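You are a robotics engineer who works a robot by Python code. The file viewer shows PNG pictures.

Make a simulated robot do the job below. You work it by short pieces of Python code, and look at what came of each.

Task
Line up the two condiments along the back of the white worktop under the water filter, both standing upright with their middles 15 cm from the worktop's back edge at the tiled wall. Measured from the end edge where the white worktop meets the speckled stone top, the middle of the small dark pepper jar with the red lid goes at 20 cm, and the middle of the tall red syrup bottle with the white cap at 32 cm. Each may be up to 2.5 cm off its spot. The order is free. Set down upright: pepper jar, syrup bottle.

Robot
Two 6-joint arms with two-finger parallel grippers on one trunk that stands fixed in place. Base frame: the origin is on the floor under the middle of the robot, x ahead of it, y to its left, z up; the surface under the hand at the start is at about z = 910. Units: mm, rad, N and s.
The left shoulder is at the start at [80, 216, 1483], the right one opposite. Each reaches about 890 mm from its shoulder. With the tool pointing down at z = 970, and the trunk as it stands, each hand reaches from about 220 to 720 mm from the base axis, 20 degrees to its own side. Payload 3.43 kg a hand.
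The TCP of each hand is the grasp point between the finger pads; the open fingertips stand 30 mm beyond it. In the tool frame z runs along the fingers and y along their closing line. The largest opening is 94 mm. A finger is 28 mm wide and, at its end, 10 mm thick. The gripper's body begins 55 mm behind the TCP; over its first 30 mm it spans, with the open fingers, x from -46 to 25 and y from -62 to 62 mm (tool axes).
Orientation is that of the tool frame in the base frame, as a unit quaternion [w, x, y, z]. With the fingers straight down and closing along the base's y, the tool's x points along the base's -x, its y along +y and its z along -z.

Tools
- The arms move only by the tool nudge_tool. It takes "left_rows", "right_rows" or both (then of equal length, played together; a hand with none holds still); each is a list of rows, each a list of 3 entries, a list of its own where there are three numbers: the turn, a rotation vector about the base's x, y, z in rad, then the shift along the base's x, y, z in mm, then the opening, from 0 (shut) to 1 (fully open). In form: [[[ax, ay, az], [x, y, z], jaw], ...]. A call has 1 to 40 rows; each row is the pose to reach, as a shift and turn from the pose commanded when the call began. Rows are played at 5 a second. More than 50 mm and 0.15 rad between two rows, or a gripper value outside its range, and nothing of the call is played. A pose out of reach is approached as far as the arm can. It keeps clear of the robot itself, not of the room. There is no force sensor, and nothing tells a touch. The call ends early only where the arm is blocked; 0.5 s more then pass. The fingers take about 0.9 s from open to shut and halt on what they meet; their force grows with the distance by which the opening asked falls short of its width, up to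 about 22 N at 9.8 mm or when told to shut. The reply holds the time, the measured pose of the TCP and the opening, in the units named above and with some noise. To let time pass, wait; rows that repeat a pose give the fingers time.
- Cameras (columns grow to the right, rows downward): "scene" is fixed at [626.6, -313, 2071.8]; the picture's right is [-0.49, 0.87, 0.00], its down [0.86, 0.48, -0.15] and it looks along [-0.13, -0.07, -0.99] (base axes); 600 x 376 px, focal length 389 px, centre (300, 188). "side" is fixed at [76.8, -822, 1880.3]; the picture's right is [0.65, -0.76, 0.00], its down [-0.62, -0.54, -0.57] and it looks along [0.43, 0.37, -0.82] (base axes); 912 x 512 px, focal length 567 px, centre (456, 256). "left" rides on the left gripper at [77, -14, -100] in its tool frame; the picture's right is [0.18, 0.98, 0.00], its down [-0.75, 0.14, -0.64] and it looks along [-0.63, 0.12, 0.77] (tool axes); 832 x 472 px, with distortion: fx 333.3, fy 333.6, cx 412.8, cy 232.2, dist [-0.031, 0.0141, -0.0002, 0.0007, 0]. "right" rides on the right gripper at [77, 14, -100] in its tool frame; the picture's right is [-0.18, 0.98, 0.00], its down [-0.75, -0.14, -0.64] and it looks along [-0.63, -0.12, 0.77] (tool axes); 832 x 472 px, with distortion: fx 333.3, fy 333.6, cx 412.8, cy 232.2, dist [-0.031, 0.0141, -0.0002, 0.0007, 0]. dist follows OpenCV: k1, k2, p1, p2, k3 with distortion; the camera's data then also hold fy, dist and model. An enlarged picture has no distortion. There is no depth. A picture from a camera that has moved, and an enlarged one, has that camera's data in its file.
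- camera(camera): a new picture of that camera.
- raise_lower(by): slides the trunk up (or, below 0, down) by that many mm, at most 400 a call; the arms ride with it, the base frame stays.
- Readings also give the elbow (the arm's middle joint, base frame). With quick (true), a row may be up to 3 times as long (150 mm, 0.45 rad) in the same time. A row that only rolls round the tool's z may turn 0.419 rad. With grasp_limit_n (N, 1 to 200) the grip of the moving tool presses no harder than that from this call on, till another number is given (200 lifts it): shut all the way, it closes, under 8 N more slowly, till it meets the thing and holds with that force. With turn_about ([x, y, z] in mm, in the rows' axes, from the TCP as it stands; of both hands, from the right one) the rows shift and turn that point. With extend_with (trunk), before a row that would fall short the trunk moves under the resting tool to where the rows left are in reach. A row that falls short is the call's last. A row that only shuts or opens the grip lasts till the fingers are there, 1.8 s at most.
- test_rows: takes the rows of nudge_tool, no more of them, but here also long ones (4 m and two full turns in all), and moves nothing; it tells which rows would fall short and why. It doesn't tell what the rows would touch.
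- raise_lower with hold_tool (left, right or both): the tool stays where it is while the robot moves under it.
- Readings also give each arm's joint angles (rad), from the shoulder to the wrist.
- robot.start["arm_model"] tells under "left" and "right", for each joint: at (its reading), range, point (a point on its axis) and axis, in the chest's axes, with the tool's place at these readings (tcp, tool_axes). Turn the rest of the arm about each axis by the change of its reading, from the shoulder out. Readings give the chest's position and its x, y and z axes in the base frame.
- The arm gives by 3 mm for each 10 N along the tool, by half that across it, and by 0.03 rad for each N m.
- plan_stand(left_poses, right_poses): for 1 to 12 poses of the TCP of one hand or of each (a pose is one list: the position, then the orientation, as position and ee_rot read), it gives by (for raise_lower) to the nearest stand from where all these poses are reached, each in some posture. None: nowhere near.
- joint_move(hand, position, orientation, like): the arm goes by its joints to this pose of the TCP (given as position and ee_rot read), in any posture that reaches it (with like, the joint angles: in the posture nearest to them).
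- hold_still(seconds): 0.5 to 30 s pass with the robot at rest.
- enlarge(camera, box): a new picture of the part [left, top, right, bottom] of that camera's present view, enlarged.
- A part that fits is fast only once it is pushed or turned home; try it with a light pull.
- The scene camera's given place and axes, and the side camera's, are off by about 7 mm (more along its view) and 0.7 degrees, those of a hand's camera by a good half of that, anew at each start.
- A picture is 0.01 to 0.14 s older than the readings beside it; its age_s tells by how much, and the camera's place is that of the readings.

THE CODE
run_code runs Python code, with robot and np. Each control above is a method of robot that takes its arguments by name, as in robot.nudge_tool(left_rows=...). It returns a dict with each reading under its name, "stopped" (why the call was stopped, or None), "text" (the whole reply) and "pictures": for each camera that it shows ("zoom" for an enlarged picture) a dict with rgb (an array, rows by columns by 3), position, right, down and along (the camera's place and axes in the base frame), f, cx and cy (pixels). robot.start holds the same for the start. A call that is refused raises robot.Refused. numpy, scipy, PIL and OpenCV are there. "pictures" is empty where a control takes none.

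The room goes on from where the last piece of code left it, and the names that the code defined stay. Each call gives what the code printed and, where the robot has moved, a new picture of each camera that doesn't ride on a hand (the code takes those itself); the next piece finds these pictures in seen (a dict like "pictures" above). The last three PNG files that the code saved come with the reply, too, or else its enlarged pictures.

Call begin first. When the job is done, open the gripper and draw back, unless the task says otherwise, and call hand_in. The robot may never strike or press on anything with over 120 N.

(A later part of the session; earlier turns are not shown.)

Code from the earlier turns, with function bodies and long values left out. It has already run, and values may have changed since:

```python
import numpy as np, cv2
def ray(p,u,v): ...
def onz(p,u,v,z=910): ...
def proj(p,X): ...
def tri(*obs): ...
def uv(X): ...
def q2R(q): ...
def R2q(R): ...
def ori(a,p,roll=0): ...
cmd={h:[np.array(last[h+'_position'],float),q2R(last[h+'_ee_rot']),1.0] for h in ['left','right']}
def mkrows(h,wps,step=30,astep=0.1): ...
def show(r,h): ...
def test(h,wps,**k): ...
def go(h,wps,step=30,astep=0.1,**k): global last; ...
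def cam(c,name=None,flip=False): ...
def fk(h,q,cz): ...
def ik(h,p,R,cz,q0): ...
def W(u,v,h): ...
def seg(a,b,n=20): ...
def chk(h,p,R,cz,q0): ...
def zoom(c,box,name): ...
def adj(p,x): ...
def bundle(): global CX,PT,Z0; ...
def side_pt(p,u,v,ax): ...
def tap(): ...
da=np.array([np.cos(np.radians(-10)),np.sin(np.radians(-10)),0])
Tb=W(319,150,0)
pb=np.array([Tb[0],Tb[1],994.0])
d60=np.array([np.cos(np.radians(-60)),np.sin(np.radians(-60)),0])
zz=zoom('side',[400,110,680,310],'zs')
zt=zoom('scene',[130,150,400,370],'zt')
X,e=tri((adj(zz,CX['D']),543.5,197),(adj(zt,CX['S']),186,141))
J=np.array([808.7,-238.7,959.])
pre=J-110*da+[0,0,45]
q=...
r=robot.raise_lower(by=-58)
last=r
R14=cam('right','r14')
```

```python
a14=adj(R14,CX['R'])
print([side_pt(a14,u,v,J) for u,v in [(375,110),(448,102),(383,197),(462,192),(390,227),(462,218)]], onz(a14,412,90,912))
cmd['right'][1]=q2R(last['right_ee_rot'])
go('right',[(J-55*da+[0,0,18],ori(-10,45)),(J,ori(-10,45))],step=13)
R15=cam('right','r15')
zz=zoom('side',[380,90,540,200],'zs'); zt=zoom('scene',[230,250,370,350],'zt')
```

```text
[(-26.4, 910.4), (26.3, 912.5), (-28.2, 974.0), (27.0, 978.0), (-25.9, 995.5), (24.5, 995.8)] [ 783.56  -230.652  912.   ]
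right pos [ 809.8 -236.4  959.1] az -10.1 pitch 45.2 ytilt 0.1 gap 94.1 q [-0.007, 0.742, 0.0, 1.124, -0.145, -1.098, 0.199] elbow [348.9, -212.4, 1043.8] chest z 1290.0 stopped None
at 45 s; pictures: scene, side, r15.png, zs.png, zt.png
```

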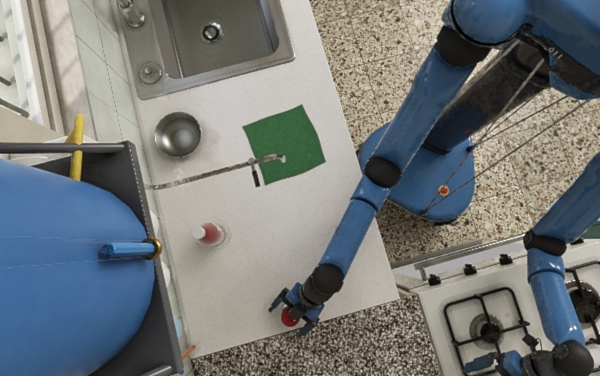

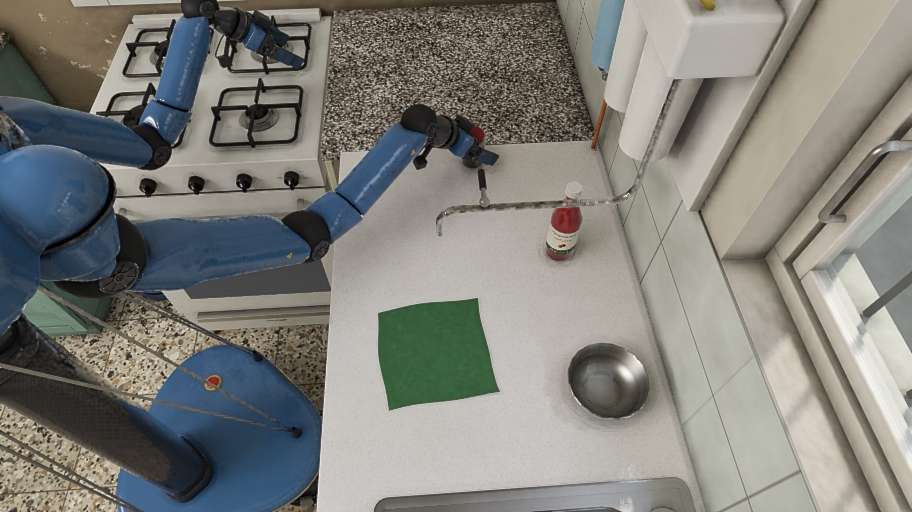

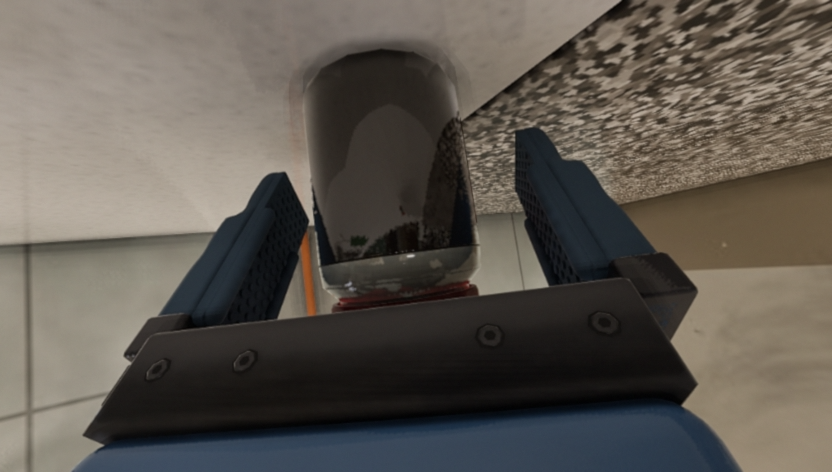

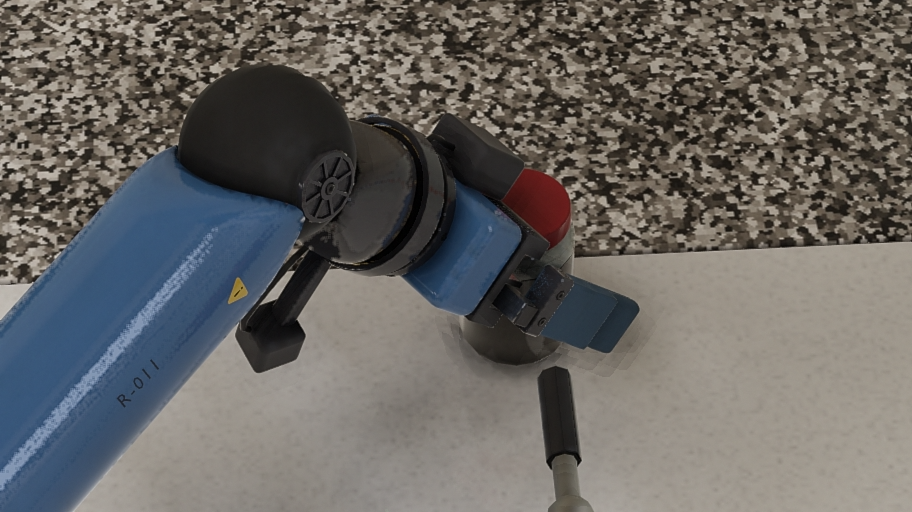

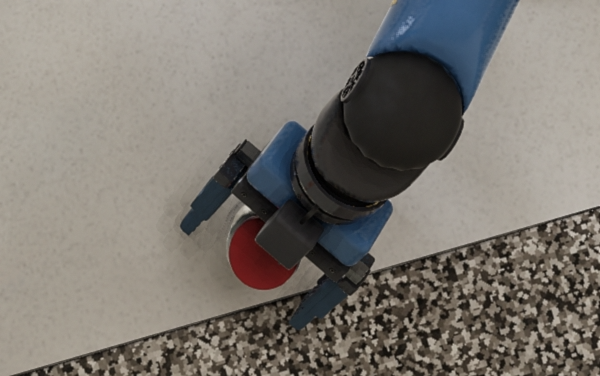

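```python
go('right',[(J,None,0.85),(J,None,0.72),(J,None,0.64),(J,None,0.58),(J,None,0.52),(J,None,0.45),(J,None,0.0),(J,None,0.0)])
Jg=np.array(last['right_position']); Jq=last['right_ee_rot']
R16=cam('right','r16')
if last['right_finger_gap']>40:
    go('right',[(J+[0,0,35],None)],step=10)
R17=cam('right','r17')
zz=zoom('side',[380,80,540,200],'zs')
```

```text
right pos [ 809.6 -236.5  959.2] az -10.1 pitch 45.2 ytilt 0.1 gap 59.1 q [-0.005, 0.744, 0.0, 1.122, -0.145, -1.096, 0.199] elbow [352.7, -216.8, 1048.8] chest z 1290.0 stopped None
right pos [ 809.2 -236.4  993. ] az -10.1 pitch 45.3 ytilt 0.1 gap 59.1 q [-0.009, 0.768, 0.0, 1.187, -0.14, -1.185, 0.187] elbow [358.8, -212.3, 1054.1] chest z 1290.0 stopped None
at 49 s; pictures: scene, side, r16.png, r17.png, zs.png
```

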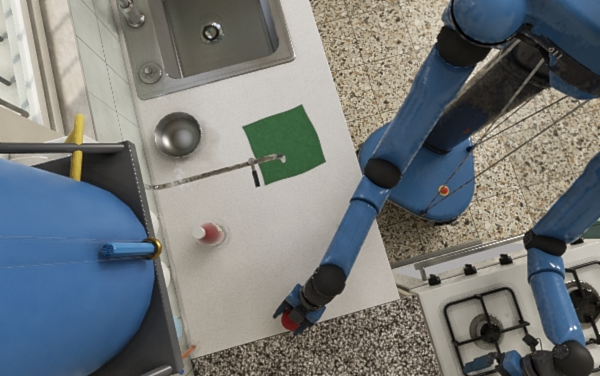

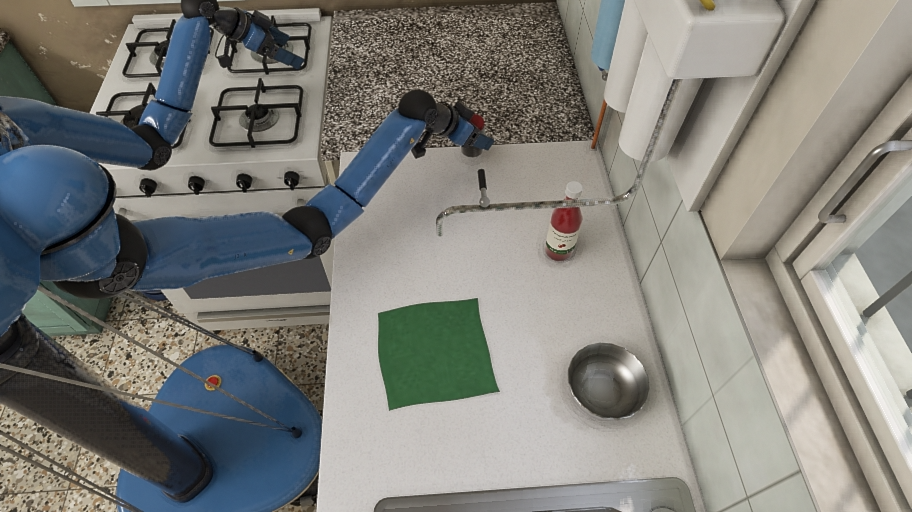

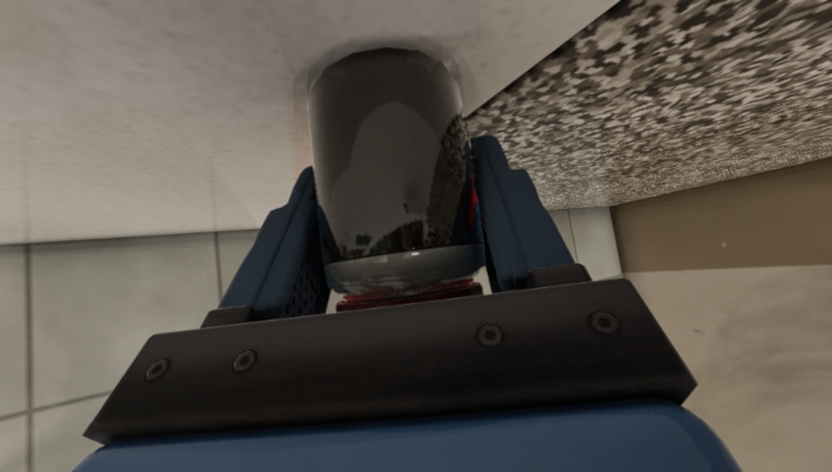

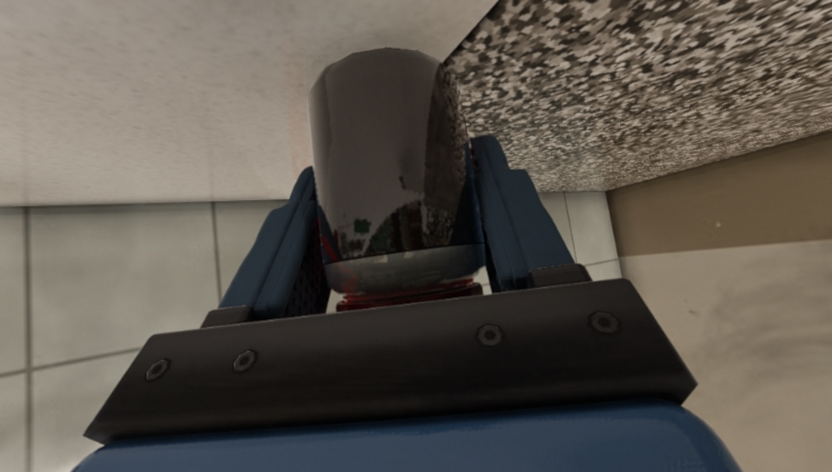

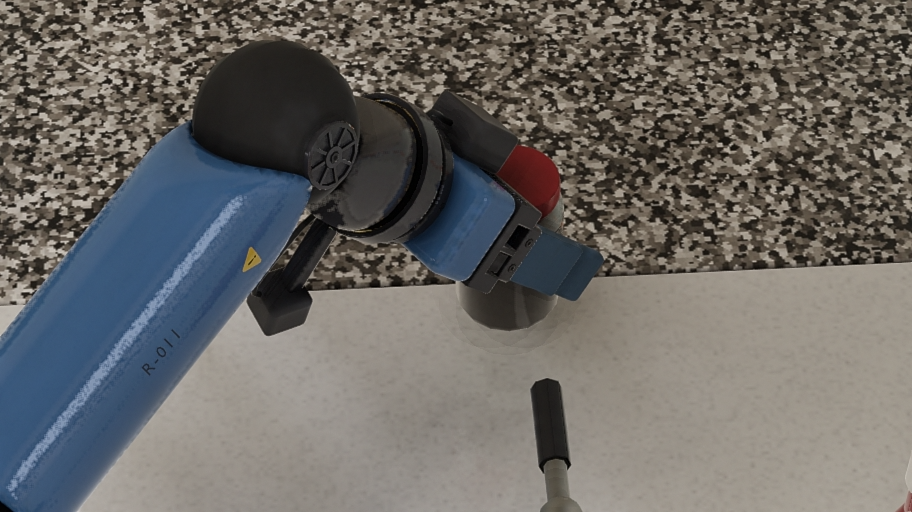

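```python
wr=[(W(170,250,82),ori(-35,45)),(W(200,151,72),ori(-42,45))]
q=last['right_joint angles']
for w in wr+[(W(200,151,46),ori(-42,45))]: q=chk('right',w[0],w[1],1290,q)
rows,_=mkrows('right',wr+[(W(200,151,46),ori(-42,45))],16,0.06); t=robot.test_rows(right_rows=rows)['text']; print(len(rows),t)
if 'every row is in reach' in t:
    go('right',wr,step=16,astep=0.06)
    R18=cam('right','r18')
    zz=zoom('side',[400,110,680,310],'zs'); zt=zoom('scene',[130,150,400,370],'zt')
```

```text
[ 762. -366.  994.] err 0.0 q [ 0.12  0.71  1.3  -0.35 -1.3   0.46] elb [ 342. -247. 1038.] wr [ 644. -283. 1139.] [195. 393. 227.] tap d 204
[ 811. -457.  984.] err 0.0 q [ 0.23  0.97  0.76 -0.41 -1.05  0.59] elb [ 393. -288. 1116.] wr [ 704. -360. 1129.] [207. 296. 217.] tap d 153
[ 811. -457.  958.] err 0.0 q [ 0.23  0.97  0.68 -0.43 -0.97  0.62] elb [ 392. -288. 1116.] wr [ 704. -360. 1103.] [207. 296. 191.] tap d 156
18 every row is in reach
right pos [ 811.6 -456.2  982.8] az -42.0 pitch 45.1 ytilt 0.1 gap 59.1 q [0.227, 0.969, 0.0, 0.759, -0.407, -1.045, 0.588] elbow [391.8, -287.2, 1115.2] chest z 1290.0 stopped None
at 53 s; pictures: scene, side, r18.png, zs.png, zt.png
```

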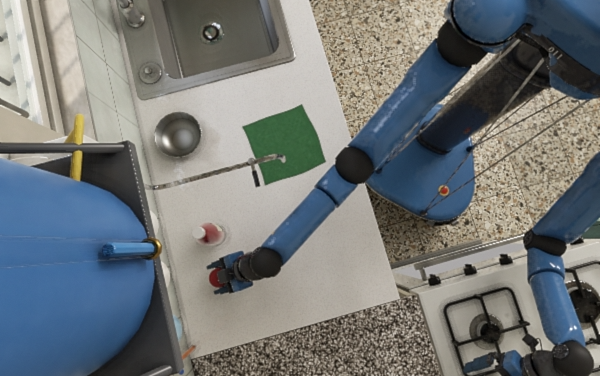

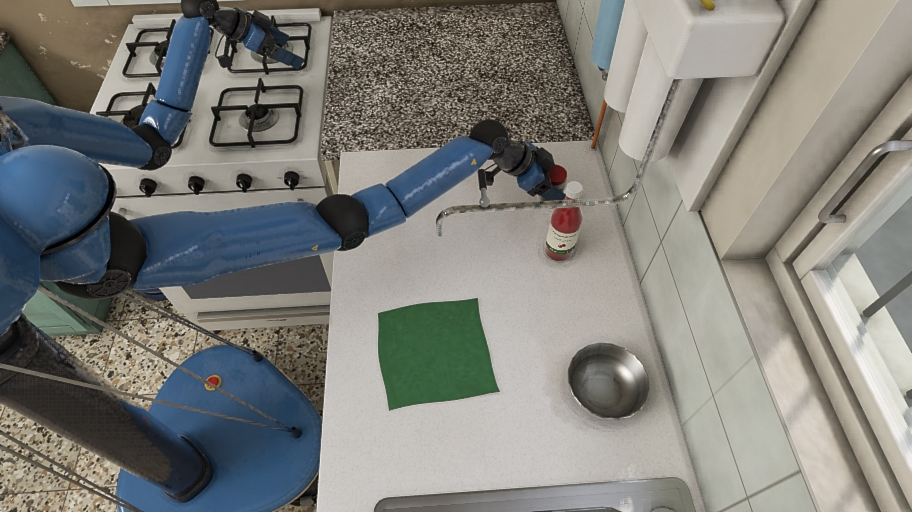

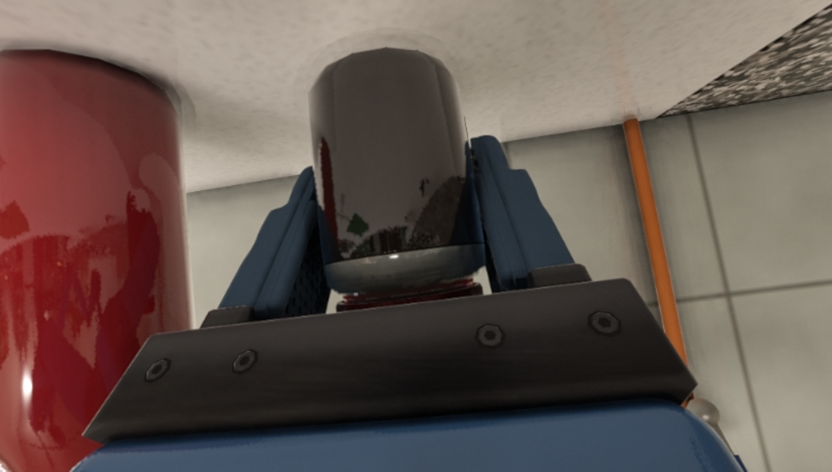

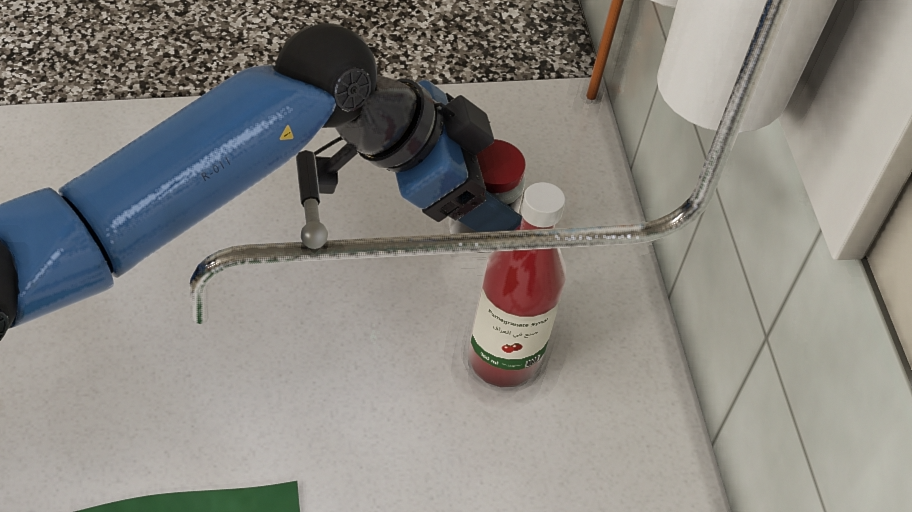

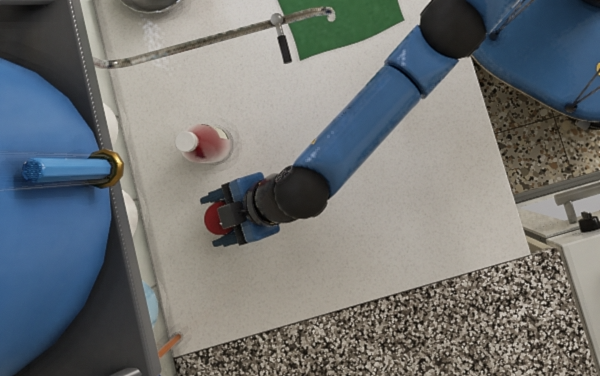

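```python
go('right',[(W(200,151,53),None)],step=7)
pj=W(200,151,46)
go('right',[(pj,None),(pj,None)],step=2.5)
R19=cam('right','r19')
```

```text
right pos [ 812.7 -455.2  964.2] az -42.0 pitch 45.1 ytilt 0.1 gap 59.1 q [0.225, 0.972, 0.0, 0.693, -0.422, -0.988, 0.618] elbow [393.3, -286.8, 1116.1] chest z 1290.0 stopped None
right pos [ 812.6 -455.3  959.4] az -42.1 pitch 45.0 ytilt 0.2 gap 59.1 q [0.225, 0.976, 0.0, 0.67, -0.428, -0.969, 0.628] elbow [389.2, -287.4, 1117.3] chest z 1290.0 stopped None
at 55 s; pictures: scene, side, r19.png
```

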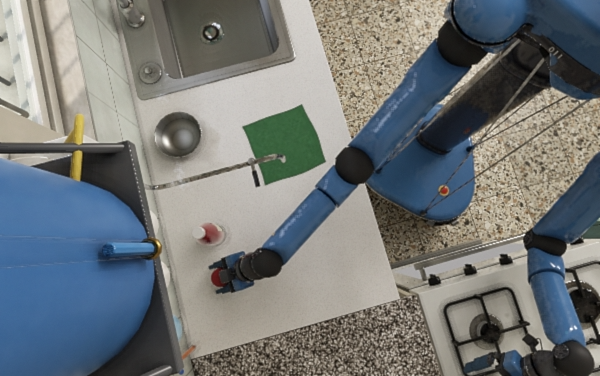

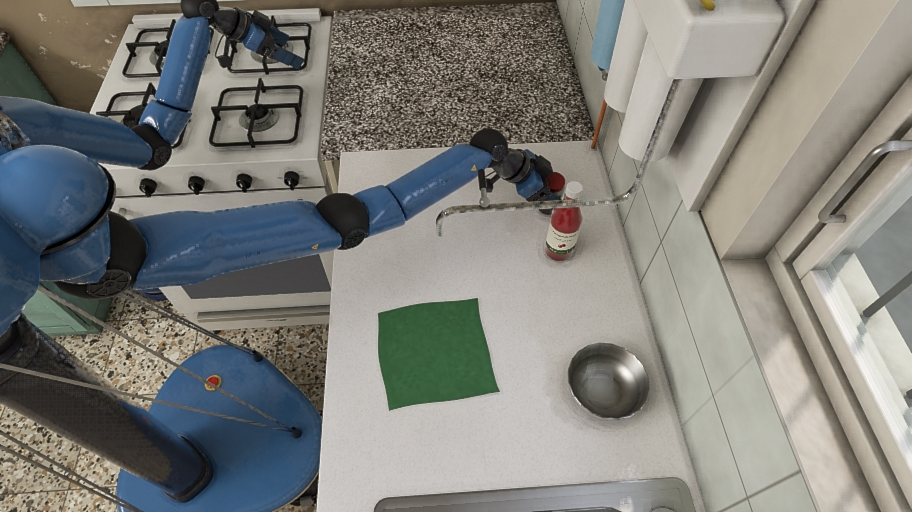

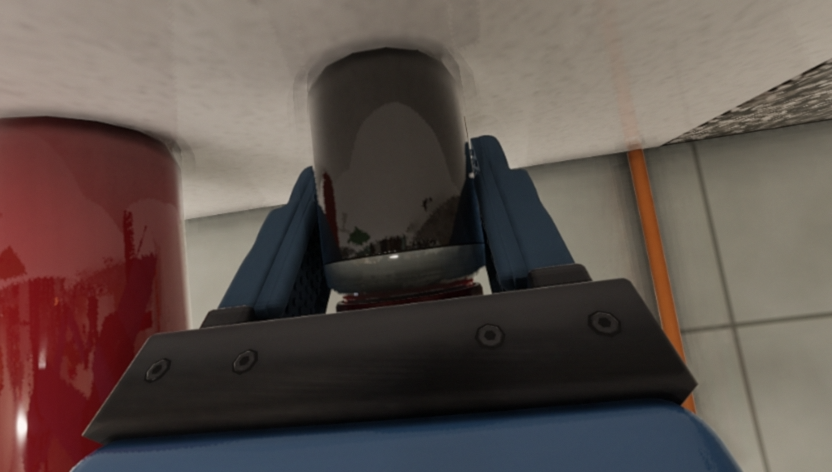

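```python
go('right',[(pj,None,0.5),(pj,None,0.57),(pj,None,0.63),(pj,None,0.69),(pj,None,0.78),(pj,None,0.9),(pj,None,0.9),(pj,None,0.9)])
if last['right_finger_gap']>78:
    go('right',[(W(200,205,66),None),(W(195,270,100),ori(-42,45))],step=14)
    go('right',[(W(190,330,170),ori(-45,55),1.0)],step=25)
R20=cam('right','r20')
zz=zoom('side',[480,120,680,290],'zs'); zt=zoom('scene',[130,190,330,370],'zt')
```

```text
right pos [ 813.  -455.5  958.5] az -41.9 pitch 45.1 ytilt 0.1 gap 84.3 q [0.227, 0.977, 0.0, 0.661, -0.426, -0.967, 0.628] elbow [394.1, -288.0, 1114.8] chest z 1290.0 stopped None
right pos [ 730.1 -367.1 1011.8] az -41.9 pitch 45.1 ytilt 0.1 gap 84.3 q [0.099, 0.663, 0.0, 1.44, -0.433, -1.44, 0.541] elbow [332.6, -241.6, 1027.6] chest z 1290.0 stopped None
right pos [ 689.9 -322.  1082.1] az -45.0 pitch 55.2 ytilt 0.2 gap 91.5 q [0.042, 0.759, 0.0, 1.597, -0.414, -1.855, 0.524] elbow [354.3, -226.2, 1050.8] chest z 1290.0 stopped None
at 62 s; pictures: scene, side, r20.png, zs.png, zt.png
```

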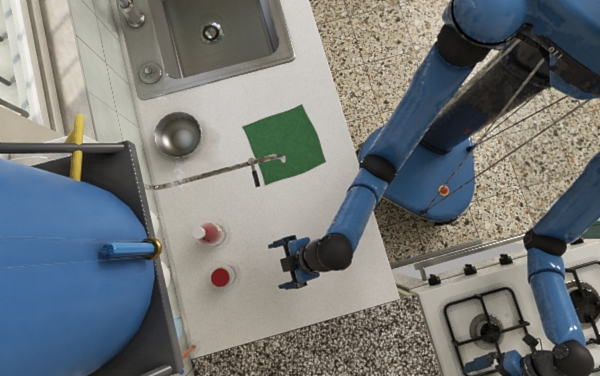

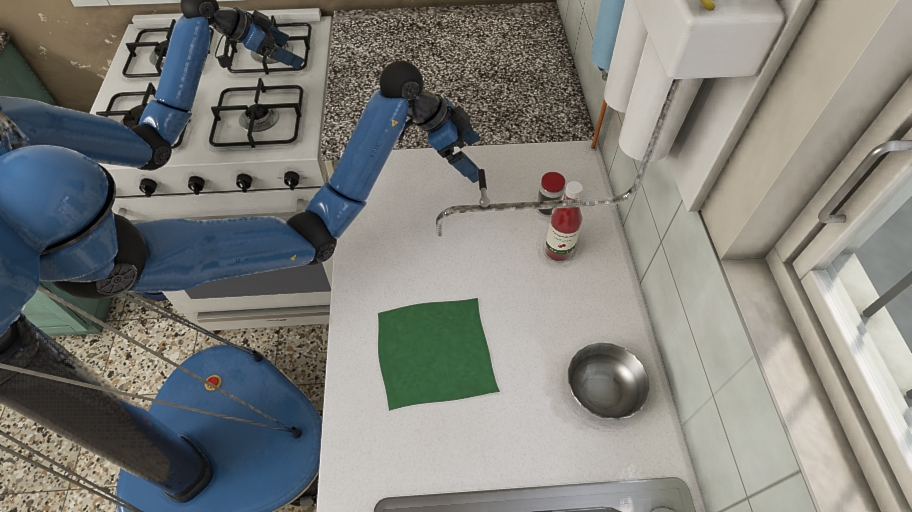

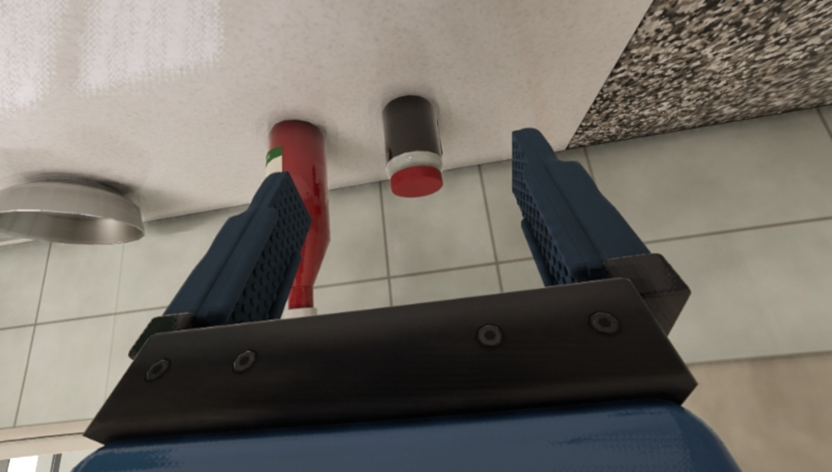

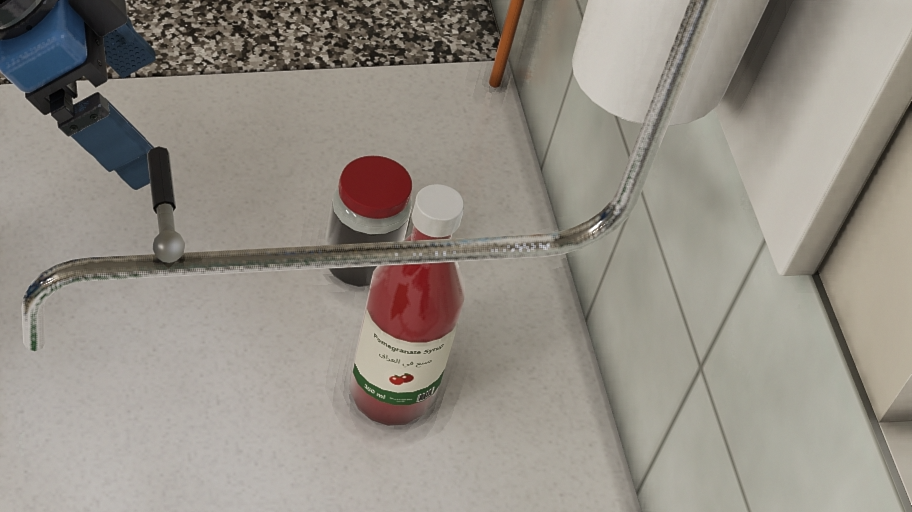

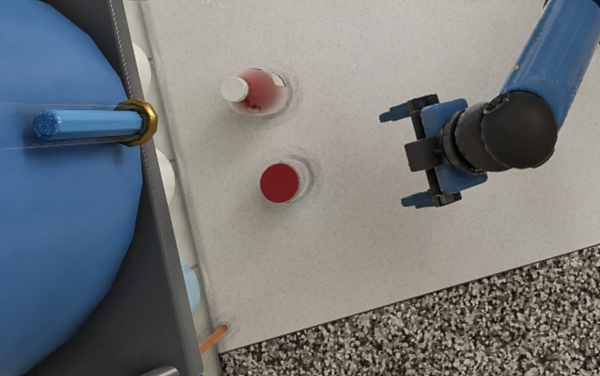

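```python
aD,aS,aR=adj(zz,CX['D']),adj(zt,CX['S']),adj(R20,CX['R'])
X,e=tri((aD,375.5,181),(aS,279,184),(aR,417,183)); print('jar lid',uv(X),e)
X,e=tri((aD,438,204),(aS,233.5,89)); print('bottle cap',uv(X),e)
print('edges',[uv(onz(aR,u,v,912)).tolist() for u,v in [(566,149),(652,0),(380,181),(479,164),(200,212)]], uv(onz(aS,219,352,912)))
go('right',[(W(190,430,170),ori(-35,45),1.0)],step=25)
r=robot.hold_still(seconds=2); show(r,'right')
zz=zoom('side',[480,120,680,290],'zs')
```

```text
jar lid [197. 152.  80.] [1.7, 1.8, 1.3]
bottle cap [320. 152. 197.] [1.3, 1.3]
edges [[-0.0, 4.0, 0.0], [2.0, 232.0, 0.0], [266.0, 0.0, 0.0], [120.0, 2.0, 0.0], [567.0, -1.0, 0.0]] [1. 0. 0.]
right pos [ 621.  -250.5 1083. ] az -35.1 pitch 45.1 ytilt 0.1 gap 91.5 q [-0.115, 0.508, 0.0, 2.011, -0.508, -1.838, 0.417] elbow [288.2, -192.0, 990.8] chest z 1290.0 stopped None
right pos [ 620.8 -250.5 1083.2] az -35.1 pitch 45.1 ytilt 0.1 gap 91.5 q [-0.115, 0.51, 0.0, 2.011, -0.508, -1.84, 0.417] elbow [289.2, -194.2, 991.5] chest z 1290.0 stopped None
at 65 s; pictures: scene, side, zs.png
```

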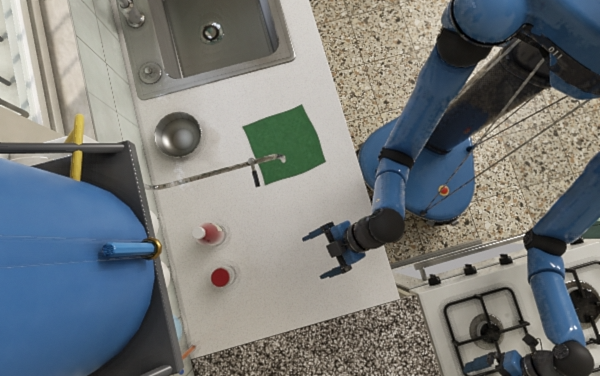

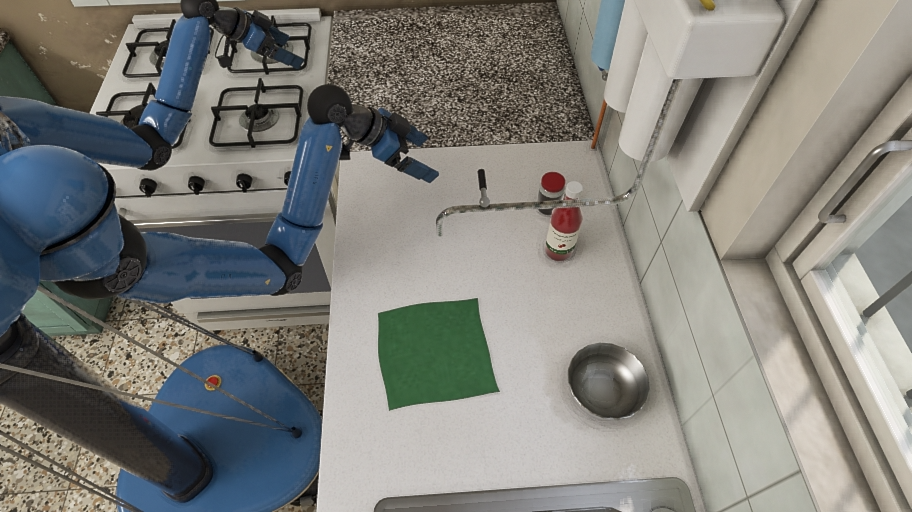

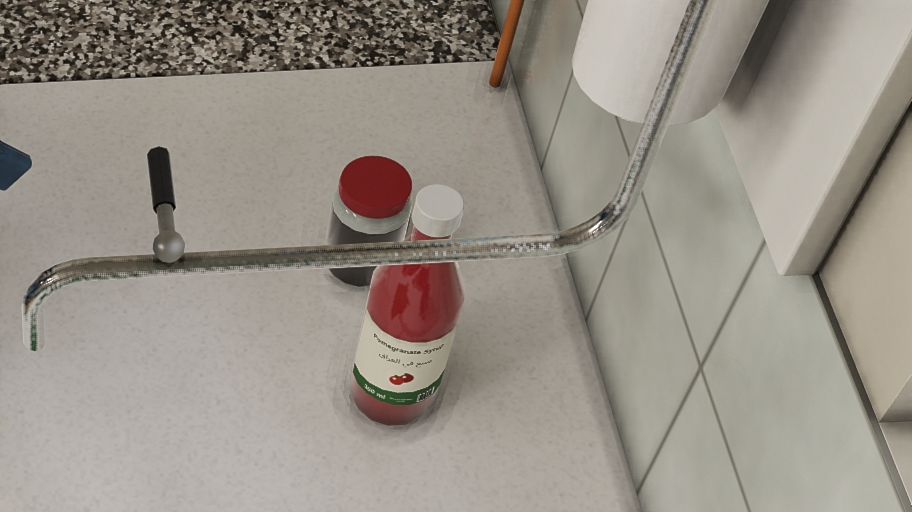

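Request:
hand_in()

```text
Handed in.
```

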